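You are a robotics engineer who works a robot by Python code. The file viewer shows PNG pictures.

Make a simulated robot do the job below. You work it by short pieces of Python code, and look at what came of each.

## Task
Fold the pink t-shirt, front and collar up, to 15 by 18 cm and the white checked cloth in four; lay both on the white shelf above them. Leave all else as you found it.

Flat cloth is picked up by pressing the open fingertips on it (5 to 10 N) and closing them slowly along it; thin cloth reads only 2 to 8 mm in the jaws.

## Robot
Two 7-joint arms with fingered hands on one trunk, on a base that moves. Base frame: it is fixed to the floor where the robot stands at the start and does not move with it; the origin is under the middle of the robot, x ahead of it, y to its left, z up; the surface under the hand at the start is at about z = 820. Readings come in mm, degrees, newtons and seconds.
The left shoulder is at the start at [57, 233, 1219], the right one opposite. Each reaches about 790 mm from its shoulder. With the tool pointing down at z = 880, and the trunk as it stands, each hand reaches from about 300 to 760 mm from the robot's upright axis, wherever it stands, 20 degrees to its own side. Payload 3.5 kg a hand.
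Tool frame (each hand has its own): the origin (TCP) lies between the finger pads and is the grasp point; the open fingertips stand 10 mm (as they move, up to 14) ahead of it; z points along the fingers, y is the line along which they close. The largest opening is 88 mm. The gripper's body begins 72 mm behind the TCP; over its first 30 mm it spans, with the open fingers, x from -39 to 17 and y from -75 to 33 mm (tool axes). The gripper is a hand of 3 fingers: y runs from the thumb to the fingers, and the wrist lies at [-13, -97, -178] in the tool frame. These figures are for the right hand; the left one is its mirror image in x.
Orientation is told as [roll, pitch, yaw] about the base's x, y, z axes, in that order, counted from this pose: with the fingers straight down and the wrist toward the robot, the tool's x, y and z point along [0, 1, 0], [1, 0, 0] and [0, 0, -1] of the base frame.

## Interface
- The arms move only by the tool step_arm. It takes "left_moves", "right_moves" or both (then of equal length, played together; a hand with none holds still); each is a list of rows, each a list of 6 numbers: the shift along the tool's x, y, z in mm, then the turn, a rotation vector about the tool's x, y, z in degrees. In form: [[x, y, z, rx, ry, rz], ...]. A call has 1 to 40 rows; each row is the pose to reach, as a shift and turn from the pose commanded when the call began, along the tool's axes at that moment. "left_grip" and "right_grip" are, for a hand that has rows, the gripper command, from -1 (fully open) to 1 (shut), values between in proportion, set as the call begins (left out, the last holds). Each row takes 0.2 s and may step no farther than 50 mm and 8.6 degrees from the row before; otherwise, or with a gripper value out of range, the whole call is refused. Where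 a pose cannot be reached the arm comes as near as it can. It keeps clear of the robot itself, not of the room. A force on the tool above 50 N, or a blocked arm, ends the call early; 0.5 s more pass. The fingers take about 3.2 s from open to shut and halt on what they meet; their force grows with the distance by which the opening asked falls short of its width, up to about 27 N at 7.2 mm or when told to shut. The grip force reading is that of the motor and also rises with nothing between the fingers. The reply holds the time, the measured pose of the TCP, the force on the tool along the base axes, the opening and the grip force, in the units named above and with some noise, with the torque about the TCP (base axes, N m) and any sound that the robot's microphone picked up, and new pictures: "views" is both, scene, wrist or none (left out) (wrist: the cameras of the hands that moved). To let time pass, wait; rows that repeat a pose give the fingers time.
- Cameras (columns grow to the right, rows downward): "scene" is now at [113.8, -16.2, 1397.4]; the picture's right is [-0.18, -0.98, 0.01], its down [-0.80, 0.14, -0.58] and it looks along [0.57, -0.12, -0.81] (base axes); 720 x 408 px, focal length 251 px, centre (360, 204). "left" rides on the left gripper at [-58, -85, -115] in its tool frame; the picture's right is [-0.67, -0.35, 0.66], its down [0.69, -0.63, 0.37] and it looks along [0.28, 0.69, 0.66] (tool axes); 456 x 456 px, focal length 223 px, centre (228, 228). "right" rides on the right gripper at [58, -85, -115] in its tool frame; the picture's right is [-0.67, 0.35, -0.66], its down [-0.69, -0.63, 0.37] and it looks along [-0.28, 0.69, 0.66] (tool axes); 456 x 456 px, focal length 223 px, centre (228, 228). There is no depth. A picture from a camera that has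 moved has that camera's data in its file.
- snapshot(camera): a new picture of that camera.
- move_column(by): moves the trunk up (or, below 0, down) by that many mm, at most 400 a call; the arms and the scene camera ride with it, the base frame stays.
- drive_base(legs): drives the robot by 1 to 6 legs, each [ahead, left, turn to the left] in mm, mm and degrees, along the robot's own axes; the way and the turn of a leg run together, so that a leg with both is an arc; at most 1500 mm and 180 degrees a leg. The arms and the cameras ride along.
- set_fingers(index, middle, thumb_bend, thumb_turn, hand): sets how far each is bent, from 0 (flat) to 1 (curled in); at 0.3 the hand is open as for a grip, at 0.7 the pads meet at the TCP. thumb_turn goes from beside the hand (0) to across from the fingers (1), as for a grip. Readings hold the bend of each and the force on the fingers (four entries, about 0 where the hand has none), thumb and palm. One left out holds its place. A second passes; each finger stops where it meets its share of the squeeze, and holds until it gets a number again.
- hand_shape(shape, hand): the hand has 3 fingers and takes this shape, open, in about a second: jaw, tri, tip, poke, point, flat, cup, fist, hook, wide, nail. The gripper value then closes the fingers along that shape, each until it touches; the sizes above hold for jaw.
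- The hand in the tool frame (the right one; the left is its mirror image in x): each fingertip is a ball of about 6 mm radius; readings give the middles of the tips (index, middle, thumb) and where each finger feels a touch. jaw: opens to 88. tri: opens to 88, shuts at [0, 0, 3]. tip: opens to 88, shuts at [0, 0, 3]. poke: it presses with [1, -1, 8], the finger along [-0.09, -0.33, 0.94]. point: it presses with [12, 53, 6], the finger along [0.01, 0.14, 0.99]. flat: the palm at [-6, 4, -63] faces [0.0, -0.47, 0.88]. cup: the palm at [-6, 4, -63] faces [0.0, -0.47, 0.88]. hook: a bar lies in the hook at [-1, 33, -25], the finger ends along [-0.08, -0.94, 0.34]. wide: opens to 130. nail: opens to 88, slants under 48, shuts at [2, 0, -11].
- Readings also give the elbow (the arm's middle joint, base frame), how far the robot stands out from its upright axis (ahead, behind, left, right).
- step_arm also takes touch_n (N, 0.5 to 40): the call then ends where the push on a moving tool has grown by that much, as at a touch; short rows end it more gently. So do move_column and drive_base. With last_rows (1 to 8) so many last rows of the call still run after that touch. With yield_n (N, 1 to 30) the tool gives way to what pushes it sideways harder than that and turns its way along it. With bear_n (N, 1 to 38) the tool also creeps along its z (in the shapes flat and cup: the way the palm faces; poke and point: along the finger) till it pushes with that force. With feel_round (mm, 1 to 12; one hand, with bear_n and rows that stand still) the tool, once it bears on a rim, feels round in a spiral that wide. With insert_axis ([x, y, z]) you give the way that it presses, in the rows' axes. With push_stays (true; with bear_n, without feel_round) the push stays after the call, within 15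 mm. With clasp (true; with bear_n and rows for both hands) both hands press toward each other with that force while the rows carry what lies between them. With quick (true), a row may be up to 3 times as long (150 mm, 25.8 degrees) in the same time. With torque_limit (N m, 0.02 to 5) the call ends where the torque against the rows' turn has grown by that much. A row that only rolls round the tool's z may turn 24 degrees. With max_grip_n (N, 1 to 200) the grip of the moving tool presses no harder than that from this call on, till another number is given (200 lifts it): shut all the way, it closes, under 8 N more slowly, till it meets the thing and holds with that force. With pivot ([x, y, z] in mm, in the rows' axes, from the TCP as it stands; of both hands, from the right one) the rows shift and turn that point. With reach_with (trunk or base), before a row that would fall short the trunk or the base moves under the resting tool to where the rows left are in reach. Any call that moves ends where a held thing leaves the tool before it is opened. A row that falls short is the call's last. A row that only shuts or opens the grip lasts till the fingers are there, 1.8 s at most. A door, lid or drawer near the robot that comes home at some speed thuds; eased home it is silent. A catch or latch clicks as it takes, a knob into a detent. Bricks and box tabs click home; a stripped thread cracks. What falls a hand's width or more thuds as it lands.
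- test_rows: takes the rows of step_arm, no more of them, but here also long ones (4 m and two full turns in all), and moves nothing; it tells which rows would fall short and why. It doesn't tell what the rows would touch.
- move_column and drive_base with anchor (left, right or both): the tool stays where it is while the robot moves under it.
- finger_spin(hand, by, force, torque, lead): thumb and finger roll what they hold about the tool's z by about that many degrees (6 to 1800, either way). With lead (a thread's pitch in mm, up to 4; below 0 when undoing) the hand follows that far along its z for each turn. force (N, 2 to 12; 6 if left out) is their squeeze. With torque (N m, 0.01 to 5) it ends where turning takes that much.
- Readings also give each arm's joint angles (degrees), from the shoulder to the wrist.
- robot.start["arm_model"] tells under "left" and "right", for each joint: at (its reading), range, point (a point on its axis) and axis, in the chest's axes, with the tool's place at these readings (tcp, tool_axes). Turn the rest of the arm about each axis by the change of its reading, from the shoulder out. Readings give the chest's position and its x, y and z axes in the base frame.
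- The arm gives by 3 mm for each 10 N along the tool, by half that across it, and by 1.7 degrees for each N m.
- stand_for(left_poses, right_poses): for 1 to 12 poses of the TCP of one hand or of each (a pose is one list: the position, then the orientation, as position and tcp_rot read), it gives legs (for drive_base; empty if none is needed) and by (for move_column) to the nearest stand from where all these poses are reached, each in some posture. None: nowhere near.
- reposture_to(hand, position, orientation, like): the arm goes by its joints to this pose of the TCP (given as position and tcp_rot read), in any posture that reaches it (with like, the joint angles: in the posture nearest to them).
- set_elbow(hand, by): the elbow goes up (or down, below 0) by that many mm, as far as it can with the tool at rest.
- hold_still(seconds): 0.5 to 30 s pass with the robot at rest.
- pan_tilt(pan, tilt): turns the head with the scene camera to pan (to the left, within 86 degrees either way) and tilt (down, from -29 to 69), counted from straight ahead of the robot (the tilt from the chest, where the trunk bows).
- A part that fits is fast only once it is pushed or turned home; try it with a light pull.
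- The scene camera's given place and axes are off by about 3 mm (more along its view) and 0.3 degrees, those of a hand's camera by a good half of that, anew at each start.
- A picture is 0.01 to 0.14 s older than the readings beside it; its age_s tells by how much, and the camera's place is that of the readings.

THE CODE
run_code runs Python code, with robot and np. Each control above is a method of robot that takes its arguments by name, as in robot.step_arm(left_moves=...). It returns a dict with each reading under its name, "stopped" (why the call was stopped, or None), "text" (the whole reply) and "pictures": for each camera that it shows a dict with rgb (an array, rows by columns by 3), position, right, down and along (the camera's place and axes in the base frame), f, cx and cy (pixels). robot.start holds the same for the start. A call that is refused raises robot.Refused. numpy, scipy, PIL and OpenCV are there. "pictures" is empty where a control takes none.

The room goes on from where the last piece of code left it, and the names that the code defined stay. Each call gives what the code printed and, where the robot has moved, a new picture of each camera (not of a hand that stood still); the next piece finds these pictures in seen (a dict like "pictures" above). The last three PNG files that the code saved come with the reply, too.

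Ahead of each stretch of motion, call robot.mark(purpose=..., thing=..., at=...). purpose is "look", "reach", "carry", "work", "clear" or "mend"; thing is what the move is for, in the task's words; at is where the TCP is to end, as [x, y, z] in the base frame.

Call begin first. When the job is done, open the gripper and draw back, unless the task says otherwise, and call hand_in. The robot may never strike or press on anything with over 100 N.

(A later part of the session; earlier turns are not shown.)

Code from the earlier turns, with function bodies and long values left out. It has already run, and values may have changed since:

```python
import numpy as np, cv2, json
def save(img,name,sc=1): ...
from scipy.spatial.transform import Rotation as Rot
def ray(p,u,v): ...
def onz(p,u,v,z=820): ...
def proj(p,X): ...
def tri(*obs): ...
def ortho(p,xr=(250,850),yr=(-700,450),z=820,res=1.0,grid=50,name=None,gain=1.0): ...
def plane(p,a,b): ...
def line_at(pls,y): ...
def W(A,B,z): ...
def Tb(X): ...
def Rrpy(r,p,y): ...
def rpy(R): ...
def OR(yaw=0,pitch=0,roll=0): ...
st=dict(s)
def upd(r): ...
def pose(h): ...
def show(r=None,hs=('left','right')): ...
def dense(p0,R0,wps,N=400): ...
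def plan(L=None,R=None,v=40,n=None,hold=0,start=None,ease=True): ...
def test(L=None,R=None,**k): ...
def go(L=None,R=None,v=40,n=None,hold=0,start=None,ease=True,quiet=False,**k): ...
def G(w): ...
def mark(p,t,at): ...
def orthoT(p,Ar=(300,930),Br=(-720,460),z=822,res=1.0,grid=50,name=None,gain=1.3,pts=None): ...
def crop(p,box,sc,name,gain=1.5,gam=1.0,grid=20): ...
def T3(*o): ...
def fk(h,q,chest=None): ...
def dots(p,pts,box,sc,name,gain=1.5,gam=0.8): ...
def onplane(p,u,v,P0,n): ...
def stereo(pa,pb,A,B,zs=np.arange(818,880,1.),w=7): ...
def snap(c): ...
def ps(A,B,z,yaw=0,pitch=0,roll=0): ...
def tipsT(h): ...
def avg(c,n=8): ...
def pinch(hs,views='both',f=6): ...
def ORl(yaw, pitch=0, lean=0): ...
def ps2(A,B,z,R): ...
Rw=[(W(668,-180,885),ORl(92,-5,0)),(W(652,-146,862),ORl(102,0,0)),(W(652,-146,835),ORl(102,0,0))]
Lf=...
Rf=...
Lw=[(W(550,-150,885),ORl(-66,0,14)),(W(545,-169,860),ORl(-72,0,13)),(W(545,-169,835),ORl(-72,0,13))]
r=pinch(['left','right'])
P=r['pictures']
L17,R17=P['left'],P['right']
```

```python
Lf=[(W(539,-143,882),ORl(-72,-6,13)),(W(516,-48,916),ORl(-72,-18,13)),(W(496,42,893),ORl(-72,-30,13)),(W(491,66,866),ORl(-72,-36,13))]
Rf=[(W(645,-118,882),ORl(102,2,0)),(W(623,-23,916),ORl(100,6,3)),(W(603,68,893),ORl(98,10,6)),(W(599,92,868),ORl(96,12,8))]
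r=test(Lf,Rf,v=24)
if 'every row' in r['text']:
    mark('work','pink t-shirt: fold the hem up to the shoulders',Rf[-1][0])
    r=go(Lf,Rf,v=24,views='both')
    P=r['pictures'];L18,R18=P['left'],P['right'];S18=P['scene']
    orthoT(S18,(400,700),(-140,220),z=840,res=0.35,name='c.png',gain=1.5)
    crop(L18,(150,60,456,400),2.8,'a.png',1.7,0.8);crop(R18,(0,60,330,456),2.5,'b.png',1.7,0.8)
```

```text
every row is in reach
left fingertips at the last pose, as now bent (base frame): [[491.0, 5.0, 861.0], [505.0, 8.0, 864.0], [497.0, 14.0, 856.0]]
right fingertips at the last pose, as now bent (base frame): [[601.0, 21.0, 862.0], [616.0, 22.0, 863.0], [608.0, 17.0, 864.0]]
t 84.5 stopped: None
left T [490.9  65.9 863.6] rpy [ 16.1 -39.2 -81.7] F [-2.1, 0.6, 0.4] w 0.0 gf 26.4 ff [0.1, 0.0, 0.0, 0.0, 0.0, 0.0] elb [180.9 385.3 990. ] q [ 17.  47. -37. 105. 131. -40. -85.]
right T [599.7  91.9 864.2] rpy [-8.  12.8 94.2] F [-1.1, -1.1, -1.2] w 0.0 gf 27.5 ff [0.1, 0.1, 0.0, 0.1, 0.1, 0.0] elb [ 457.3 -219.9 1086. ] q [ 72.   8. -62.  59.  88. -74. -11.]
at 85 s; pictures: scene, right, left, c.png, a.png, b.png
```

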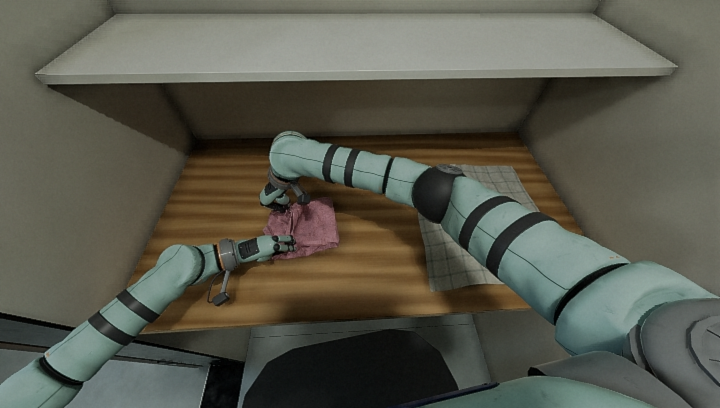

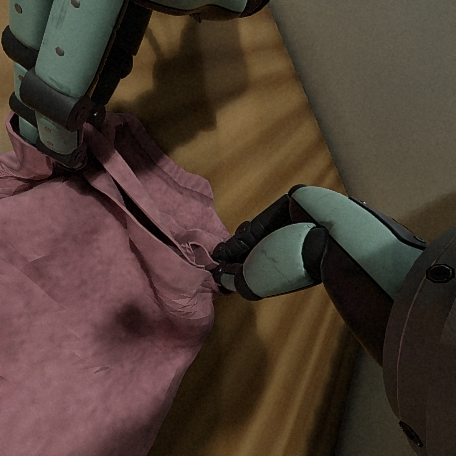

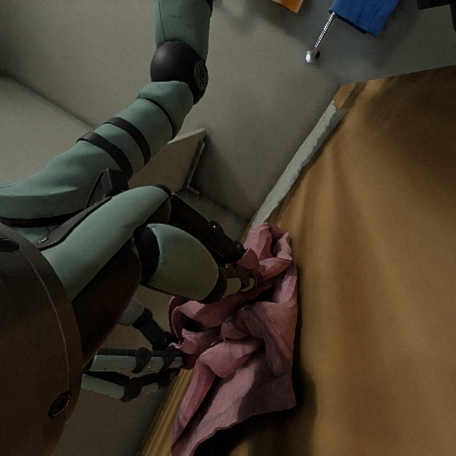

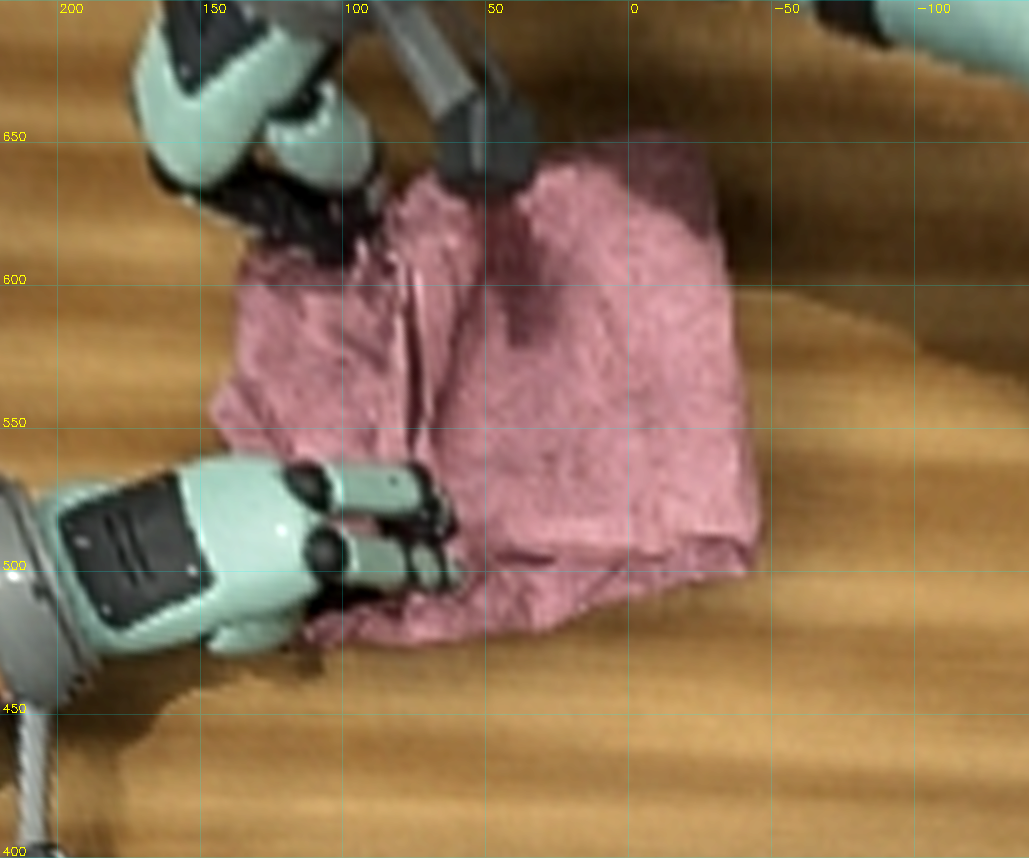

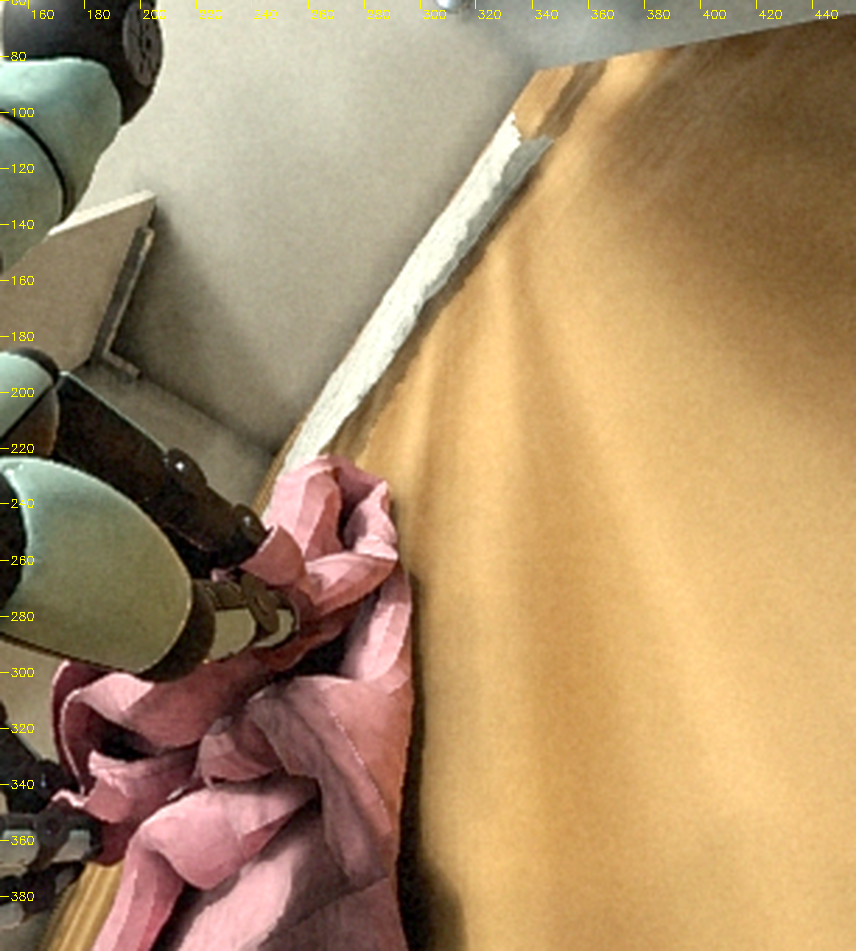

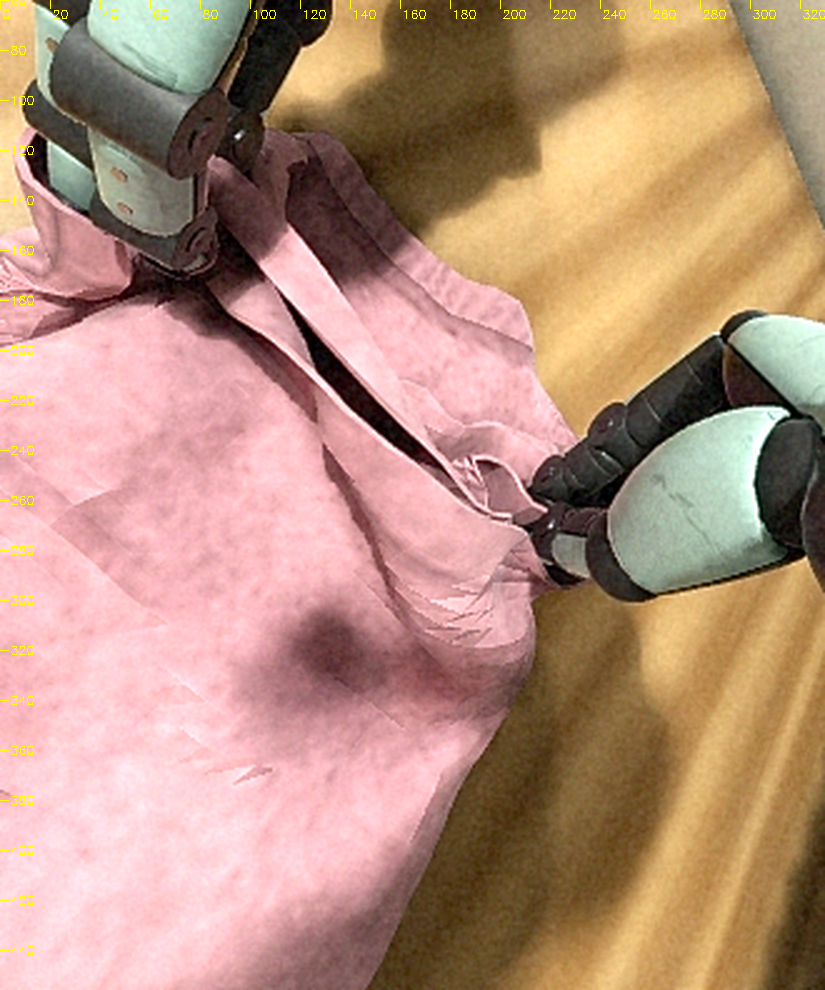

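```python
r=go([(W(489,75,864),ORl(-72,-38,13))],[(W(598,100,866),ORl(96,14,8))],n=2,views='none',quiet=True)
mark('clear','pink t-shirt',W(620,20,950))
r=go([(W(488,79,869),ORl(-72,-38,13))],[(W(596,108,868),ORl(96,14,8))],n=3,left_grip=G(24),right_grip=G(24),views='none',quiet=True)
Lw=[(W(484,98,880),ORl(-72,-34,12)),(W(470,115,925),ORl(-66,-18,8))]
Rw=[(W(593,124,882),ORl(94,12,8)),(W(615,80,945),ORl(80,0,4))]
r=go(Lw,Rw,v=30,views='both')
P=r['pictures'];L19,R19=P['left'],P['right'];S19=avg('scene',5)
orthoT(S19,(400,700),(-140,220),z=840,res=0.35,name='c.png',gain=1.5)
orthoT(L19,(400,700),(-140,220),z=840,res=0.4,name='a.png',gain=1.7);orthoT(R19,(400,700),(-140,220),z=840,res=0.4,name='b.png',gain=1.7)
```

```text
t 88.8 stopped: None
left T [469.7 116.3 925.1] rpy [  7.8 -21.2 -68.4] F [-0.7, 1.1, 0.4] w 25.5 gf 0.1 ff [0.0, 0.1, 0.1, 0.0, 0.1, 0.0] elb [ 212.8  457.5 1140. ] q [ 38.  76. -57. 127.  94. -22. -29.]
right T [614.1  80.4 945.6] rpy [-4.3 -0.4 80.3] F [0.9, -0.4, -1.0] w 25.5 gf 0.0 ff [0.0, 0.0, 0.0, 0.0, 0.0, 0.1] elb [ 471.9 -276.6 1097. ] q [ 70.  19. -55.  76.  87. -71.   7.]
at 89 s; pictures: scene, right, left, c.png, a.png, b.png
```

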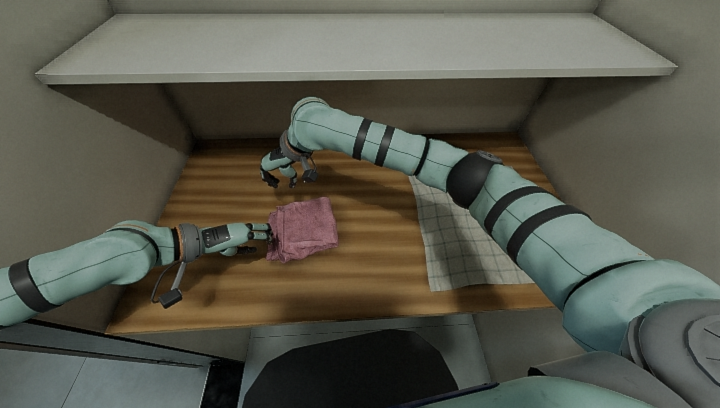

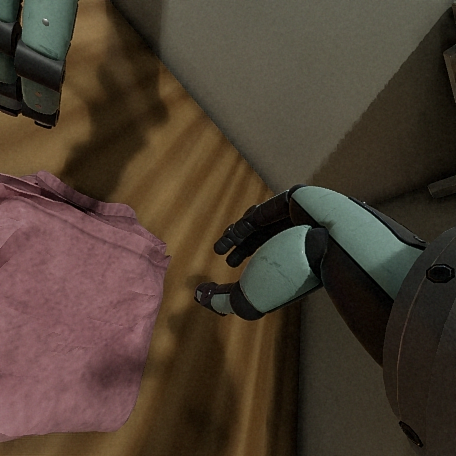

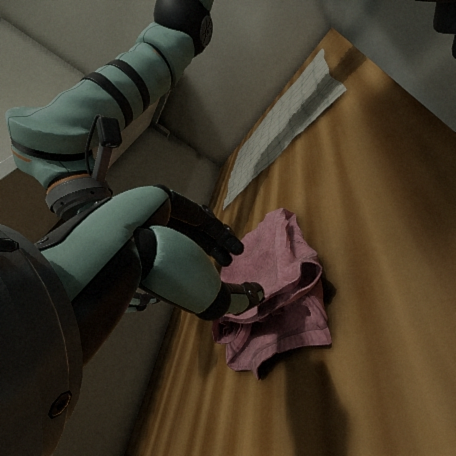

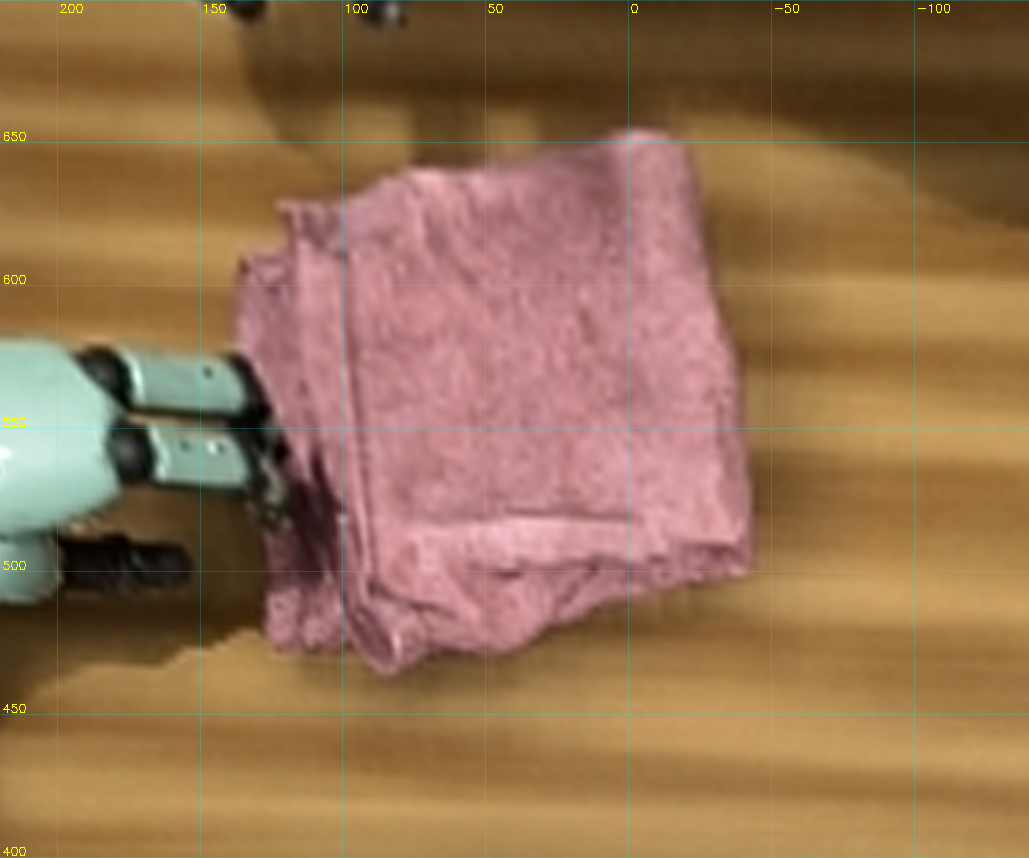

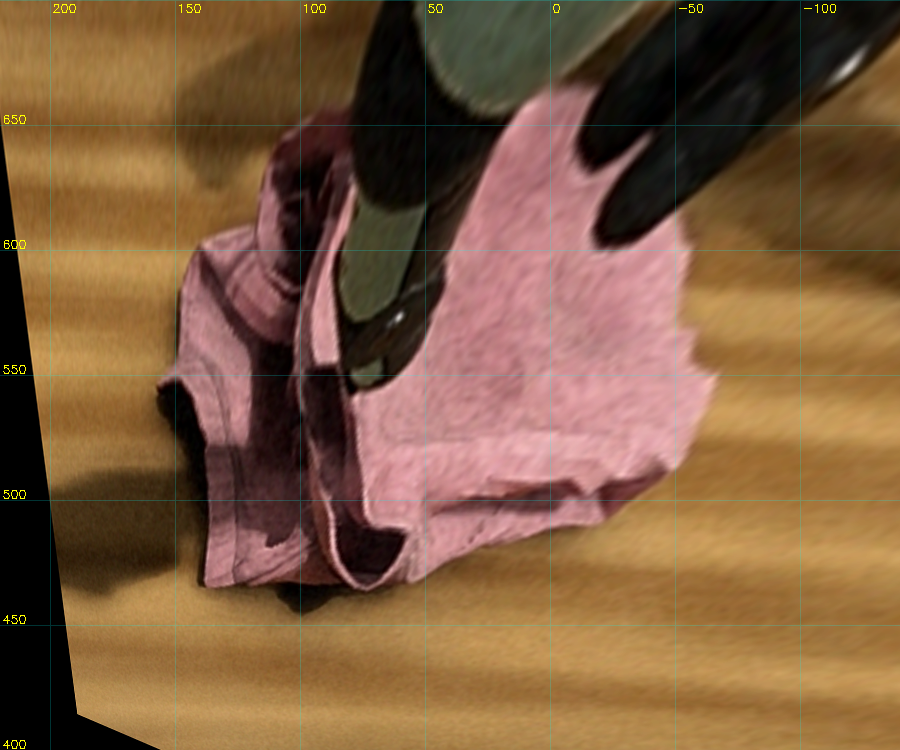

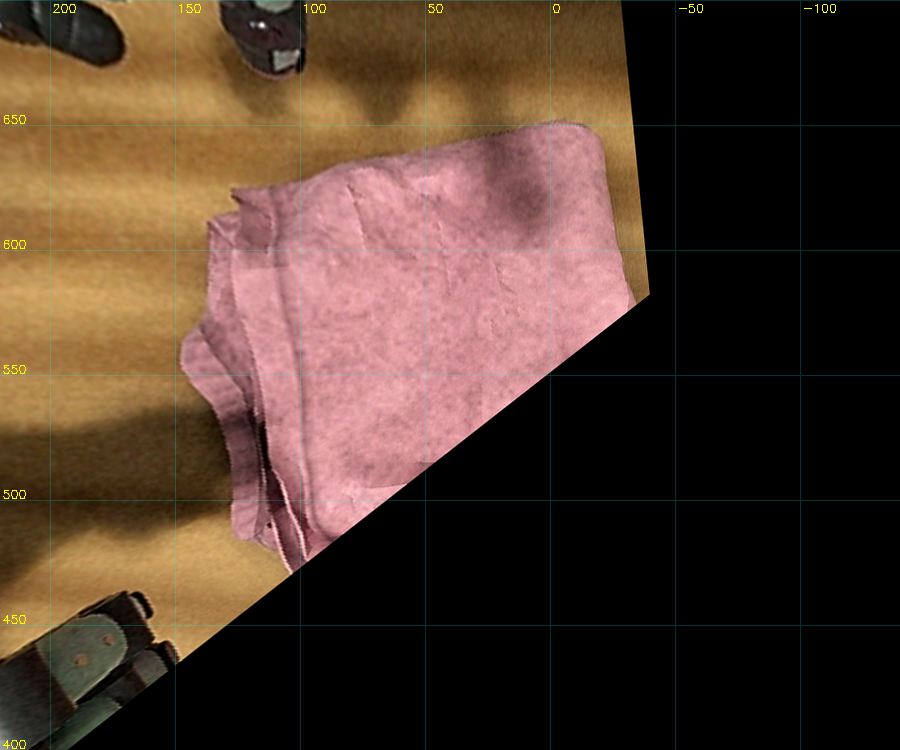

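```python
def standT():
    x,y,h=st['robot x, y, heading'];p=Tb([x,y,0]);return p[0],p[1],h+6.6
print(standT())
def equiv(wps,stand,dz=0):
    A0,B0,h0=standT();A1,B1,h1=stand
    Rr=Rot.from_euler('z',h0-h1,degrees=True).as_matrix()
    return [(W(A0,B0,0)+Rr@(p-W(A1,B1,0))-np.array([0,0,dz]),Rr@R) for p,R in wps]
def test_long(L,R,stand=None,dz=0):
    k={}
    for h,w in(('left',L),('right',R)):
        if not w: continue
        if stand: w=equiv(w,stand,dz)
        p0,R0=pose(h)
        k[h+'_moves']=[np.round(np.r_[(p-p0)@R0,np.degrees(Rot.from_matrix(R0.T@Rr).as_rotvec())],2).tolist() for p,Rr in w]
    t=robot.test_rows(**k)['text'];return '\n'.join(l for l in t.split('\n') if 'fingertips' not in l)
L_=[(W(420,-200,900),OR(-55)),(W(398,-263,831),OR(-60)),(W(398,-95,845),OR(-60)),(W(398,-255,960),OR(-60,5)),(W(398,-412,838),OR(-60,10)),(W(560,-330,920),OR(-40)),(W(750,-268,831),OR(-20)),(W(575,-268,930),OR(-25,-10)),(W(398,-268,840),OR(-30,-20))]
R_=[(W(720,-250,900),OR(50)),(W(751,-275,831),OR(50)),(W(751,-105,845),OR(50)),(W(751,-265,960),OR(50,-10)),(W(751,-425,838),OR(45,-20)),(W(751,-425,900),OR(30)),(W(750,-415,831),OR(10)),(W(575,-415,930),OR(5,-10)),(W(398,-415,840),OR(0,-20))]
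for stand,dz in[((112,-67,6.8),0),((150,-150,-8),0),((150,-150,-8),-100),((130,-170,-10),-120),((170,-170,-5),-60)]:
    print(stand,dz,test_long(L_,R_,stand,dz))
```

```text
(np.float64(112.22660910340545), np.float64(-66.84398409095188), 6.8)
(112, -67, 6.8) 0 left hand would fall short: row 5, 6, 7, 8 (row 5: the arm would meet the robot's body; short by 116.0 mm and 3.0 degrees; another posture of the arm reaches the last pose; with reach_with the robot looks for a place from which the rows are in reach)
(150, -150, -8) 0 right hand would fall short: row 3 (row 3: the arm is stretched; short by 22.0 mm and 0.0 degrees; another posture of the arm reaches the last pose; with reach_with the robot looks for a place from which the rows are in reach)
(150, -150, -8) -100 left hand would fall short: row 1, 3, 4, 5, 6, 7, 9 (row 1: the arm would meet the robot's body; short by 65.0 mm and 12.0 degrees; the last pose is in reach with the trunk moved by 50.0 mm; with reach_with the robot looks for a place from which the rows are in reach)
right hand would fall short: row 9 (row 9: joint 4 at its end (1 is at the shoulder); short by 135.0 mm and 8.0 degrees; the last pose is in reach with the trunk moved by 50.0 mm; with reach_with the robot looks for a place from which the rows are in reach)
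(130, -170, -10) -120 left hand would fall short: row 1, 3, 4, 5 (row 1: joint 4 at its end (1 is at the shoulder); short by 77.0 mm and 16.0 degrees; another posture of the arm reaches the last pose; with reach_with the robot looks for a place from which the rows are in reach)
right hand would fall short: row 3, 9 (row 3: the arm is stretched; short by 42.0 mm and 0.0 degrees; the last pose is in reach with the trunk moved by 100.0 mm; with reach_with the robot looks for a place from which the rows are in reach)
(170, -170, -5) -60 left hand would fall short: row 1, 3, 4, 5, 6, 7, 9 (row 1: joint 4 at its end (1 is at the shoulder); short by 82.0 mm and 13.0 degrees; the last pose is in reach with the trunk moved by 50.0 mm; with reach_with the robot looks for a place from which the rows are in reach)
right hand would fall short: row 9 (row 9: joint 4 at its end (1 is at the shoulder); short by 164.0 mm and 10.0 degrees; the last pose is in reach with the trunk moved by 50.0 mm; with reach_with the robot looks for a place from which the rows are in reach)
at 89 s; pictures: scene
```

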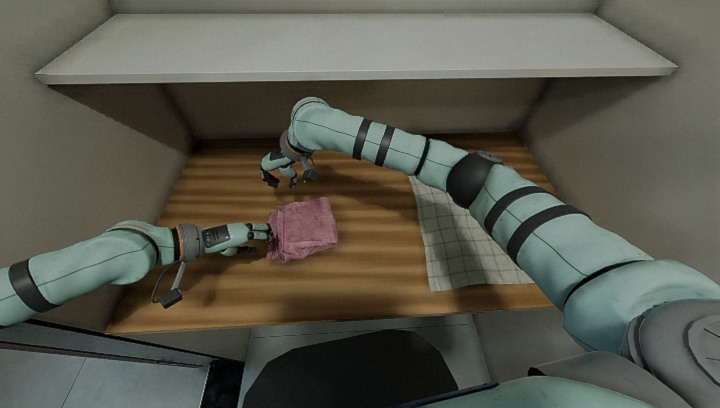

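```python
NEW=(150,-150,-4)
R_=[(W(720,-250,900),ORl(72,0,10)),(W(751,-275,831),ORl(75,0,10)),(W(751,-100,845),ORl(70,-5,22)),(W(751,-265,960),ORl(70,-20,15)),(W(751,-420,838),ORl(66,-36,10)),(W(751,-425,900),OR(30)),(W(750,-415,831),OR(10)),(W(575,-415,930),OR(0,-8)),(W(398,-415,840),OR(-12,-12))]
L_=[(W(420,-200,900),OR(-65)),(W(398,-263,831),OR(-72)),(W(398,-90,845),OR(-72)),(W(398,-255,960),OR(-70,5)),(W(398,-410,838),OR(-66,12)),(W(560,-330,920),OR(-40)),(W(750,-268,831),OR(-20)),(W(575,-268,930),OR(-25,-8)),(W(398,-268,840),OR(-30,-14))]
print(test_long(L_,R_,NEW))
Rpre=equiv([(W(715,-262,885),ORl(74,0,10))],NEW)[0];print(Tb(Rpre[0]))
Lw=[(W(450,75,930),OR(-42,-14)),(W(420,0,925),OR(-30,-8))]
Rw=[(W(645,15,910),ORl(82,0,7)),Rpre]
r=test(Lw,Rw,v=35)
```

```text
right hand would fall short: row 5, 9 (row 5: the arm is stretched; short by 21.0 mm and 2.0 degrees; the last pose is in reach with the trunk moved by 50.0 mm; with reach_with the robot looks for a place from which the rows are in reach)
[688.2 -71.  885. ]
every row is in reach
left fingertips at the last pose, as now bent (base frame): [[428.0, -64.0, 924.0], [437.0, -52.0, 924.0], [402.0, -38.0, 920.0]]
right fingertips at the last pose, as now bent (base frame): [[675.0, -131.0, 881.0], [688.0, -134.0, 883.0], [672.0, -169.0, 881.0]]
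at 89 s; pictures: scene
```

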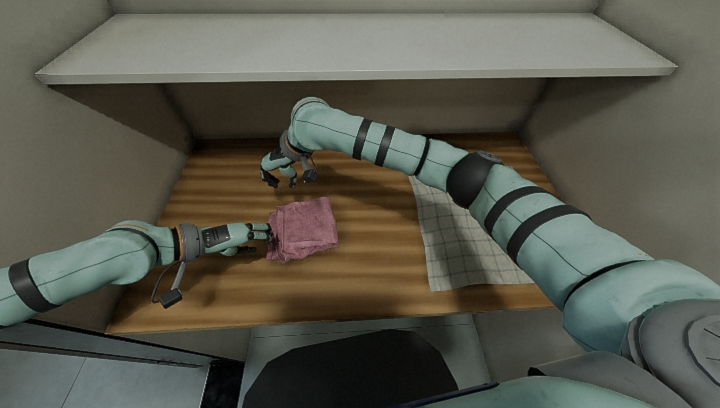

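```python
mark('reach','white checked cloth: left corners',W(751,-275,832))
Lw=[(W(440,85,930),OR(-42,-18)),(W(415,10,925),OR(-30,-10))]
r=go(Lw,Rw,v=35,views='none')
def armpts(h): return Tb(fk(h,st[h+'_joint angles'])[0])
print(armpts('left'),armpts('right'))
```

```text
t 91.6 stopped: None
left T [414.9   9.  924.5] rpy [  0.2 -10.  -30.1] F [-0.4, 0.2, 0.0] w 25.5 gf 0.0 ff [0.0, 0.0, 0.0, 0.1, 0.1, 0.1] elb [113.8 173.2 895. ] q [  -0.    3.  -32.  143.   39. -110.   32.]
right T [688.5 -71.2 884.3] rpy [-9.1 -2.9 84.9] F [1.0, 0.3, -1.5] w 25.5 gf 0.0 ff [0.1, 0.0, 0.0, 0.0, 0.0, 0.0] elb [ 448.4 -368.9 1064. ] q [ 58.  32. -47.  72.  97. -66. -29.]
[[ 124.6  107.1 1196.9]
 [ 116.7  174.1 1196.8]
 [ 107.9  177.9 1107. ]
 [ 113.6  174.6  894.3]
 [ 189.3  139.6  941.7]
 [ 309.3   84.2 1084.2]
 [ 344.2   64.1 1046.7]
 [ 412.5   10.   926.1]] [[ 164.5 -236.6 1197.5]
 [ 189.4 -298.7 1204.9]
 [ 263.2 -326.8 1161.2]
 [ 448.6 -367.3 1064.9]
 [ 529.1 -316.6 1053. ]
 [ 661.1 -174.1 1059.6]
 [ 671.4 -139.6 1017.9]
 [ 686.7  -70.3  887.1]]
at 92 s; pictures: scene, right, left
```

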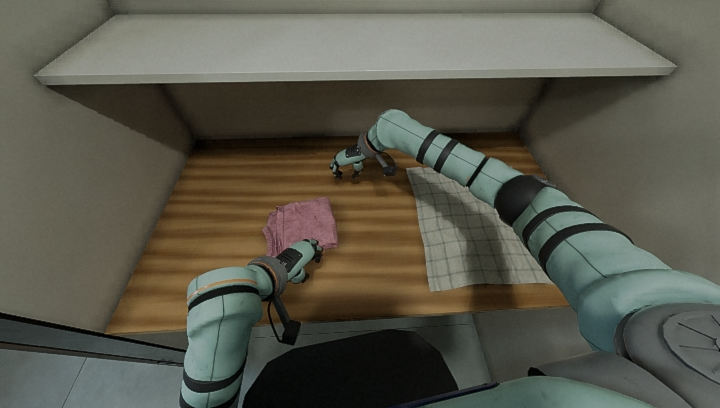

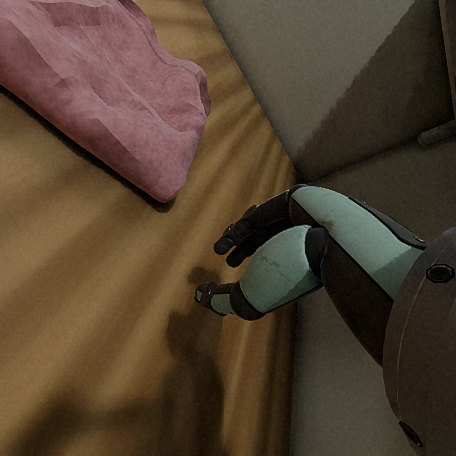

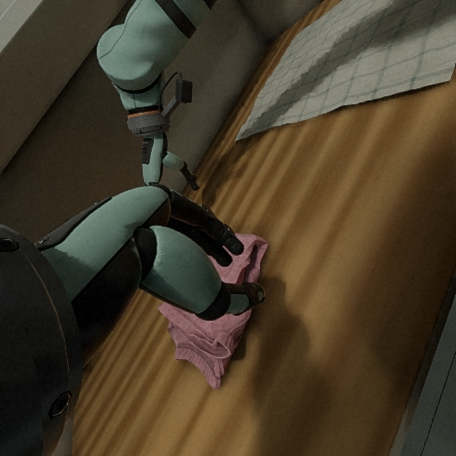

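```python
def plan_c(NEW):
    R_=[(W(720,-250,900),ORl(72,0,10)),(W(751,-275,831),ORl(75,0,10)),(W(751,-100,845),ORl(70,-5,22)),(W(751,-265,960),ORl(66,-18,18)),(W(751,-420,838),ORl(58,-34,14)),(W(751,-425,900),OR(30)),(W(750,-415,831),OR(10)),(W(575,-415,930),OR(0,-4)),(W(398,-415,840),OR(-5,0))]
    L_=[(W(420,-200,900),OR(-65)),(W(398,-263,831),OR(-72)),(W(398,-90,845),OR(-72)),(W(398,-255,960),OR(-70,5)),(W(398,-410,838),OR(-66,12)),(W(560,-330,920),OR(-40)),(W(750,-268,831),OR(-20)),(W(575,-268,930),OR(-25,-4)),(W(398,-268,840),OR(-30,-4))]
    print(NEW,test_long(L_,R_,NEW))
for N_ in[(150,-150,-4),(135,-150,-4),(135,-165,-2),(150,-165,-6)]: plan_c(N_)
print(onplane(L18,290,5,(0,-680,0),(0,1,0)),onplane(L18,312,57,(0,-697,0),(0,1,0)),onplane(L18,330,10,(0,-630,0),(0,1,0)),onplane(L18,380,37,(0,-630,0),(0,1,0)))
```

```text
(150, -150, -4) right hand would fall short: row 9 (row 9: joint 4 at its end (1 is at the shoulder); short by 31.0 mm and 1.0 degrees; the last pose is in reach with the trunk moved by 50.0 mm; with reach_with the robot looks for a place from which the rows are in reach)
(135, -150, -4) every row is in reach
(135, -165, -2) right hand would fall short: row 9 (row 9: the arm would meet the robot's body; short by 11.0 mm and 0.0 degrees; the last pose is in reach with the trunk moved by 50.0 mm; with reach_with the robot looks for a place from which the rows are in reach)
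(150, -165, -6) every row is in reach
[ 240.9 -680.  1065. ] [ 309.5 -697.   942.7] [ 219.8 -630.   956.5] [ 215.4 -630.   813.8]
at 92 s; pictures: scene
```

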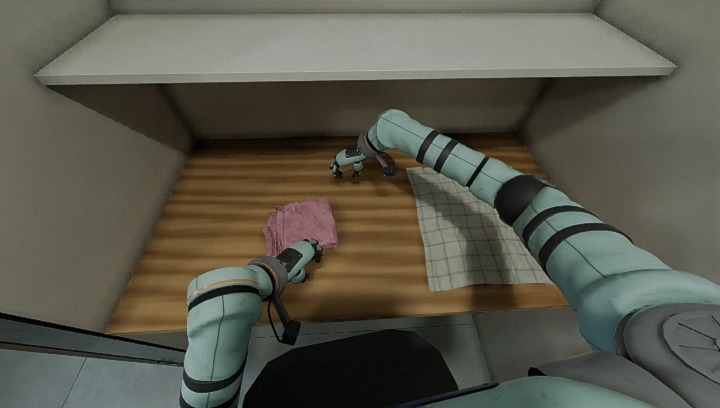

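```python
r=upd(robot.drive_base(legs=[[16,-84,-10.8]]));show(r);print(standT())
S20=avg('scene',4);L20=snap('left');R20=snap('right')
orthoT(S20,(330,820),(-680,-150),z=823,res=0.55,name='a.png',gain=1.4)
orthoT(L20,(330,820),(-680,-150),z=823,res=0.55,name='b.png',gain=1.6)
orthoT(R20,(600,820),(-400,-150),z=823,res=0.3,name='c.png',gain=1.6,grid=20)
```

```text
t 93.3 stopped: None
left T [ 442.6 -134.3  924.5] rpy [  0.  -10.2 -41. ] F [-0.6, -0.3, 1.4] w 25.5 gf 0.0 ff [0.0, 0.0, 0.0, 0.0, 0.0, 0.0] elb [177.3  85.9 895. ] q [  -0.    3.  -31.  143.   39. -109.   32.]
right T [ 695.7 -265.2  883.4] rpy [-9.3 -2.9 74. ] F [0.1, -0.5, -1.2] w 25.5 gf 0.1 ff [0.1, 0.0, 0.1, 0.0, 0.0, 0.0] elb [ 403.4 -511.  1064. ] q [ 58.  32. -47.  72.  97. -66. -29.]
(np.float64(124.84667292927594), np.float64(-151.5548688049658), -4.300000000000001)
at 93 s; pictures: scene, right, left, a.png, b.png, c.png
```

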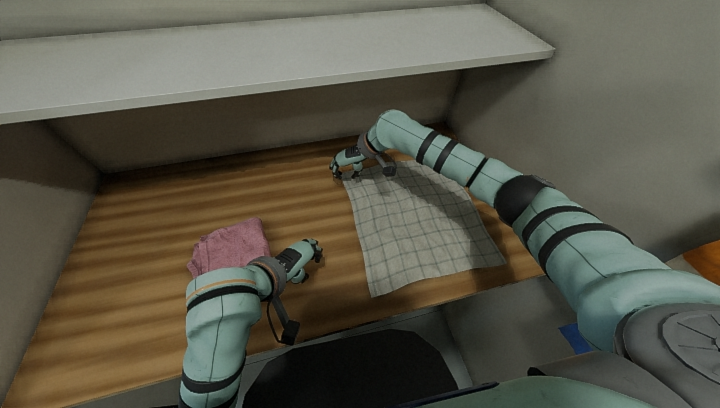

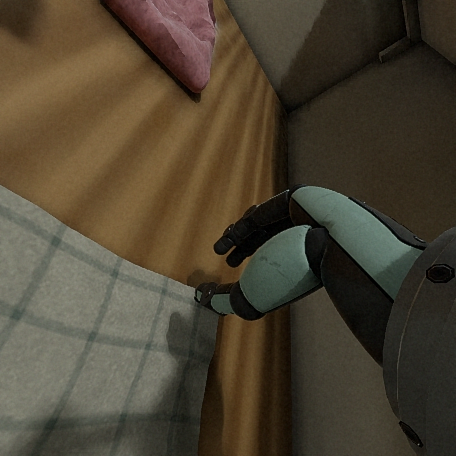

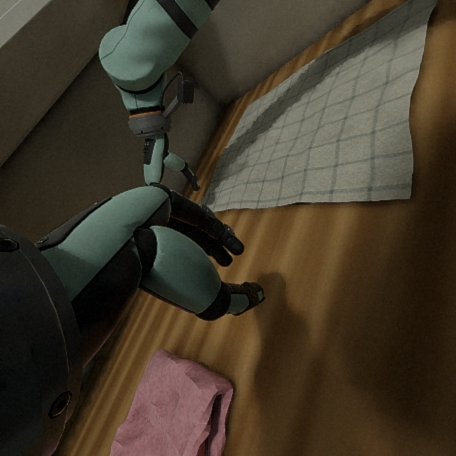

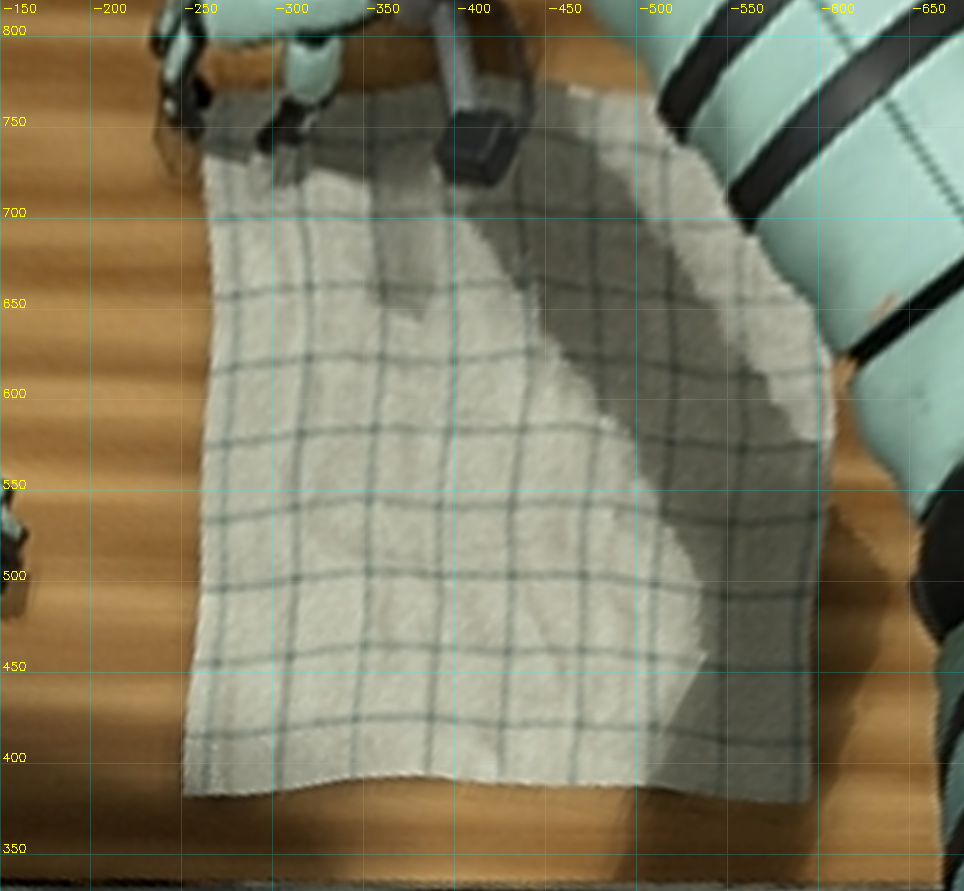

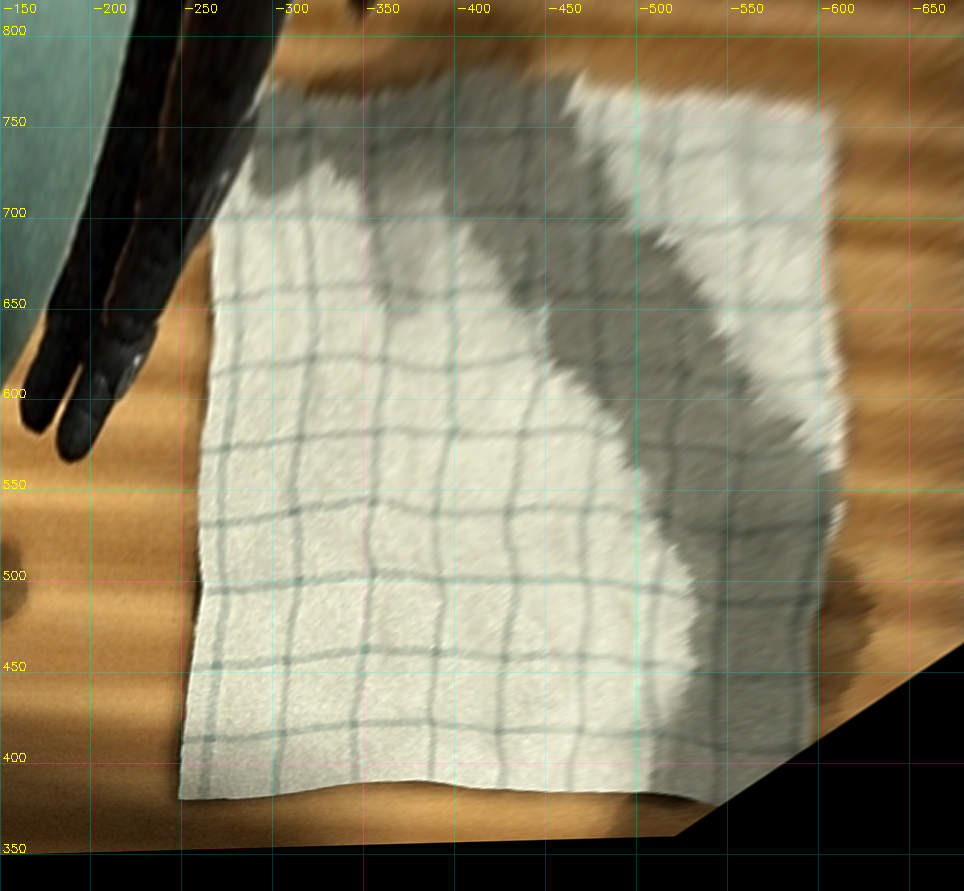

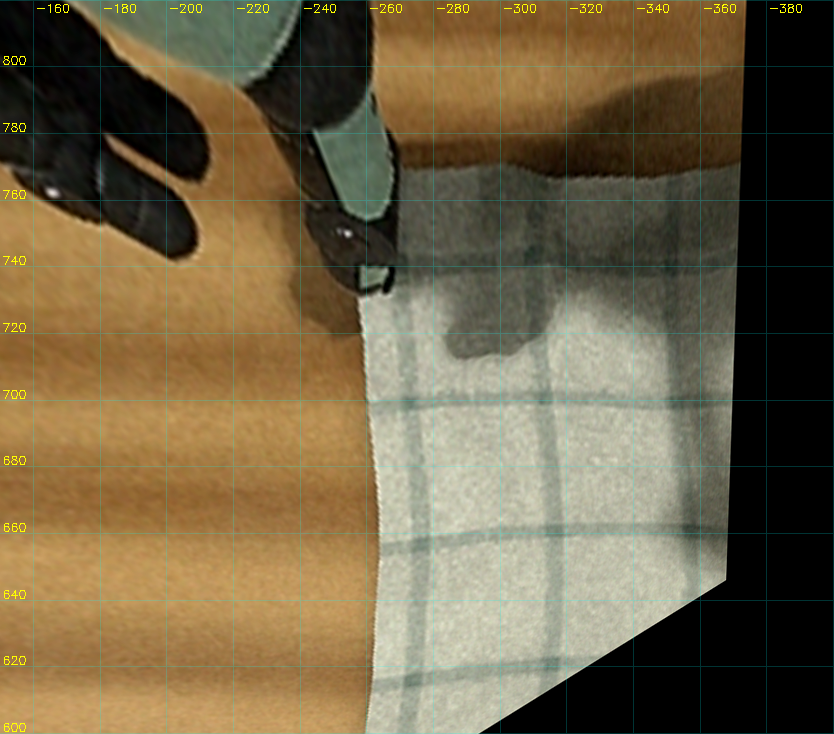

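```python
Lw=[(W(410,-230,885),OR(-68,-3)),(W(395,-263,856),OR(-78)),(W(395,-263,834),OR(-78))]
Rw=[(W(735,-268,868),ORl(76,0,9)),(W(754,-270,852),ORl(78,0,9)),(W(754,-270,835),ORl(78,0,9))]
r=test(Lw,Rw,v=30)
if 'every row' in r['text']:
    r=go(Lw,Rw,v=30,left_grip=G(25),right_grip=G(25),views='both')
    P=r['pictures'];L21,R21=P['left'],P['right']
    print(tipsT('left'),tipsT('right'))
    orthoT(L21,(350,450),(-320,-220),z=823,res=0.14,name='a.png',gain=1.8,pts=tipsT('left'),grid=20)
    orthoT(R21,(700,800),(-320,-220),z=823,res=0.14,name='b.png',gain=1.8,pts=tipsT('right'),grid=20)
```

```text
every row is in reach
left fingertips at the last pose, as now bent (base frame): [[358.0, -324.0, 831.0], [372.0, -323.0, 831.0], [360.0, -287.0, 832.0]]
right fingertips at the last pose, as now bent (base frame): [[719.0, -336.0, 832.0], [732.0, -340.0, 834.0], [712.0, -372.0, 833.0]]
t 96.0 stopped: None
left T [ 394.7 -261.9  833.9] rpy [ -0.1   0.1 -78.1] F [-1.9, 0.9, 0.4] w 25.5 gf 0.0 ff [0.1, 0.0, 0.1, 0.0, 0.0, 0.0] elb [323.3 102.8 928. ] q [ 28.  13. -58. 115.  54. -90.  28.]
right T [ 755.3 -268.6  834.6] rpy [-8.8 -1.8 78.2] F [-1.1, -0.8, -2.1] w 25.5 gf 0.1 ff [0.0, 0.0, 0.1, 0.0, 0.0, 0.1] elb [ 443.3 -403.7 1091. ] q [ 69.  14. -40.  23. 108. -68. -64.]
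[[ 393.8 -281.2  831.2]
 [ 406.5 -277.9  830.8]
 [ 391.1 -243.6  831.7]] [[ 754.9 -250.1  831.2]
 [ 767.6 -253.1  833.6]
 [ 751.3 -287.4  832.4]]
at 96 s; pictures: scene, right, left, a.png, b.png
```

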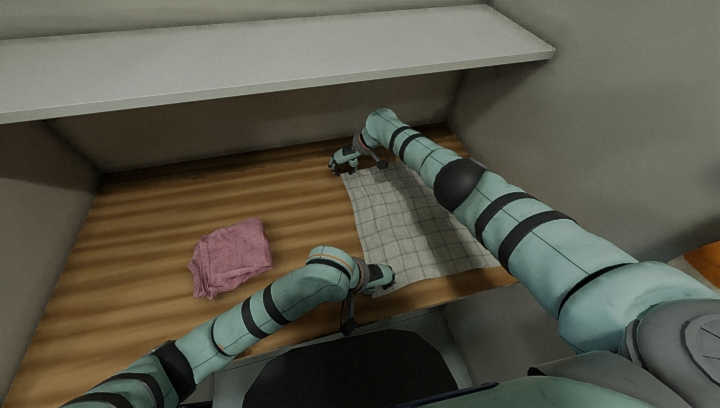

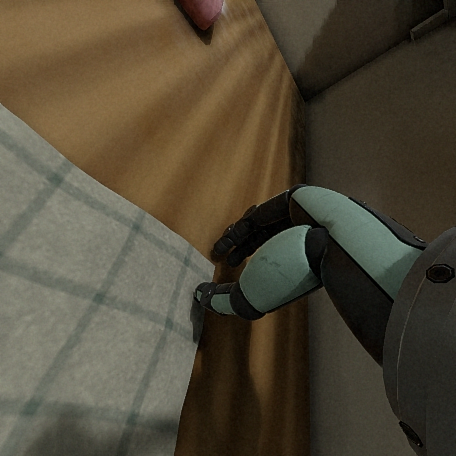

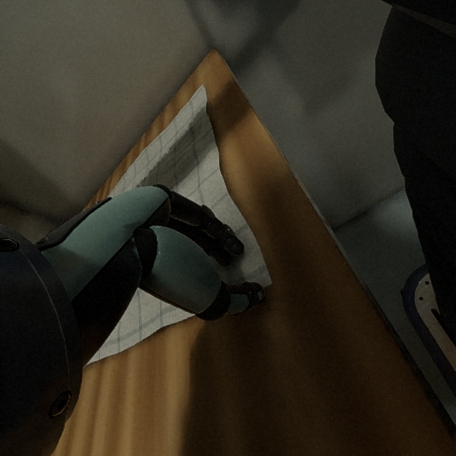

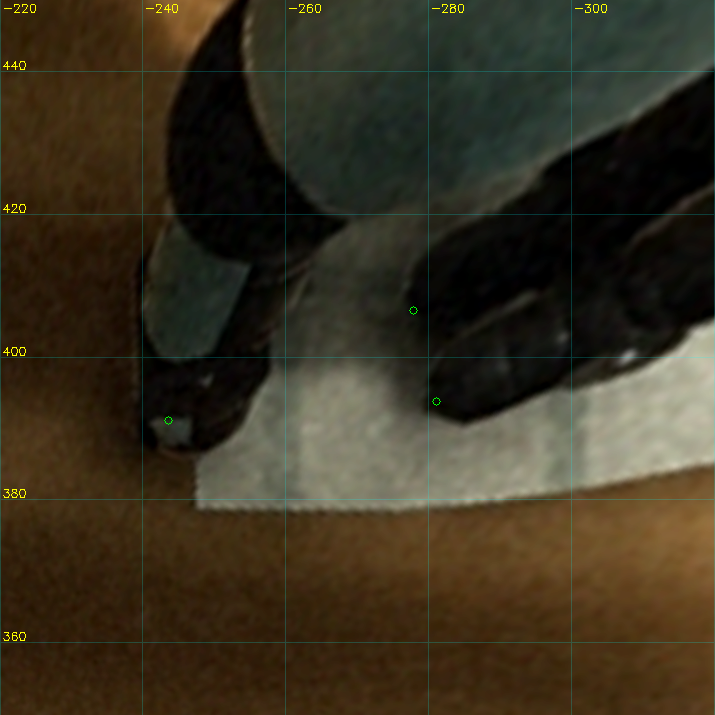

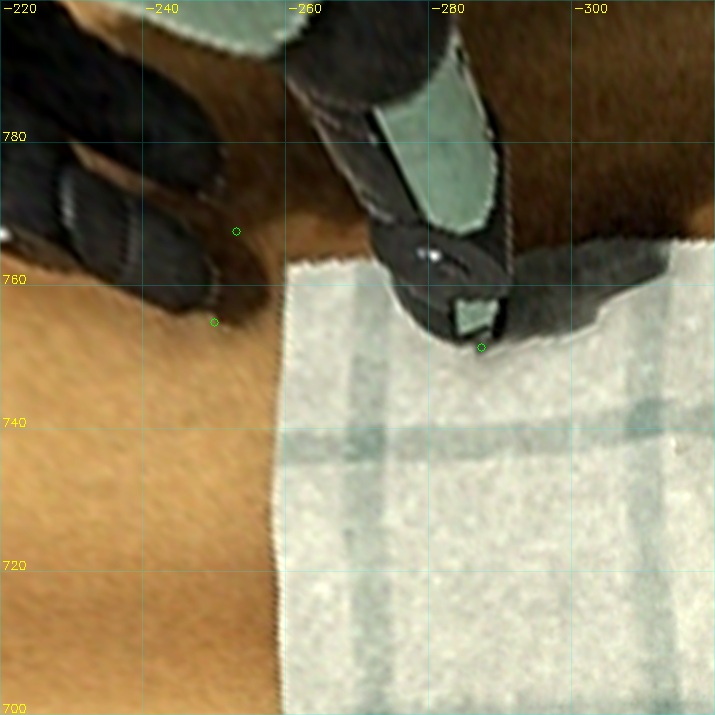

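```python
r=go([(W(395,-262,833),OR(-78))],[(W(748.5,-272,834),ORl(78,0,9))],n=2,views='none',quiet=True)
r=pinch(['left','right'])
P=r['pictures'];L21,R21=P['left'],P['right']
crop(L21,(190,200,330,340),5.5,'a.png',2.6,0.8);crop(R21,(130,190,270,330),5.5,'b.png',1.8,0.8)
```

```text
t 98.3 stopped: None
left T [ 393.5 -262.5  830. ] rpy [ -0.1   0.  -78.1] F [-0.1, -0.1, 5.3] w 25.5 gf 0.1 ff [0.0, 0.0, 0.1, 0.1, 0.3, 0.0] elb [322.1 103.7 928. ] q [ 28.  13. -58. 114.  53. -89.  28.]
right T [ 749.  -272.3  831.1] rpy [-8.9 -1.6 78.1] F [-3.6, -1.6, 8.2] w 24.8 gf 0.1 ff [0.1, 0.0, 0.1, 0.1, 6.2, 0.0] elb [ 439.5 -414.2 1083. ] q [ 67.  15. -41.  27. 106. -68. -62.]
t 103.6 stopped: None
left T [ 393.7 -262.5  829.6] rpy [ -0.1   0.1 -78.1] F [0.5, -0.2, 4.0] w 0.0 gf 27.1 ff [0.0, 0.0, 0.0, 0.1, 0.0, 0.0] elb [322.3 102.7 927. ] q [ 28.  13. -58. 114.  53. -89.  28.]
right T [ 749.2 -271.2  829.3] rpy [-8.9 -1.9 78.1] F [-0.7, -0.4, 4.0] w 0.0 gf 26.7 ff [0.1, 0.1, 0.0, 0.0, 0.0, 0.0] elb [ 438.5 -414.3 1081. ] q [ 67.  15. -41.  27. 106. -68. -63.]
at 104 s; pictures: scene, right, left, a.png, b.png
```

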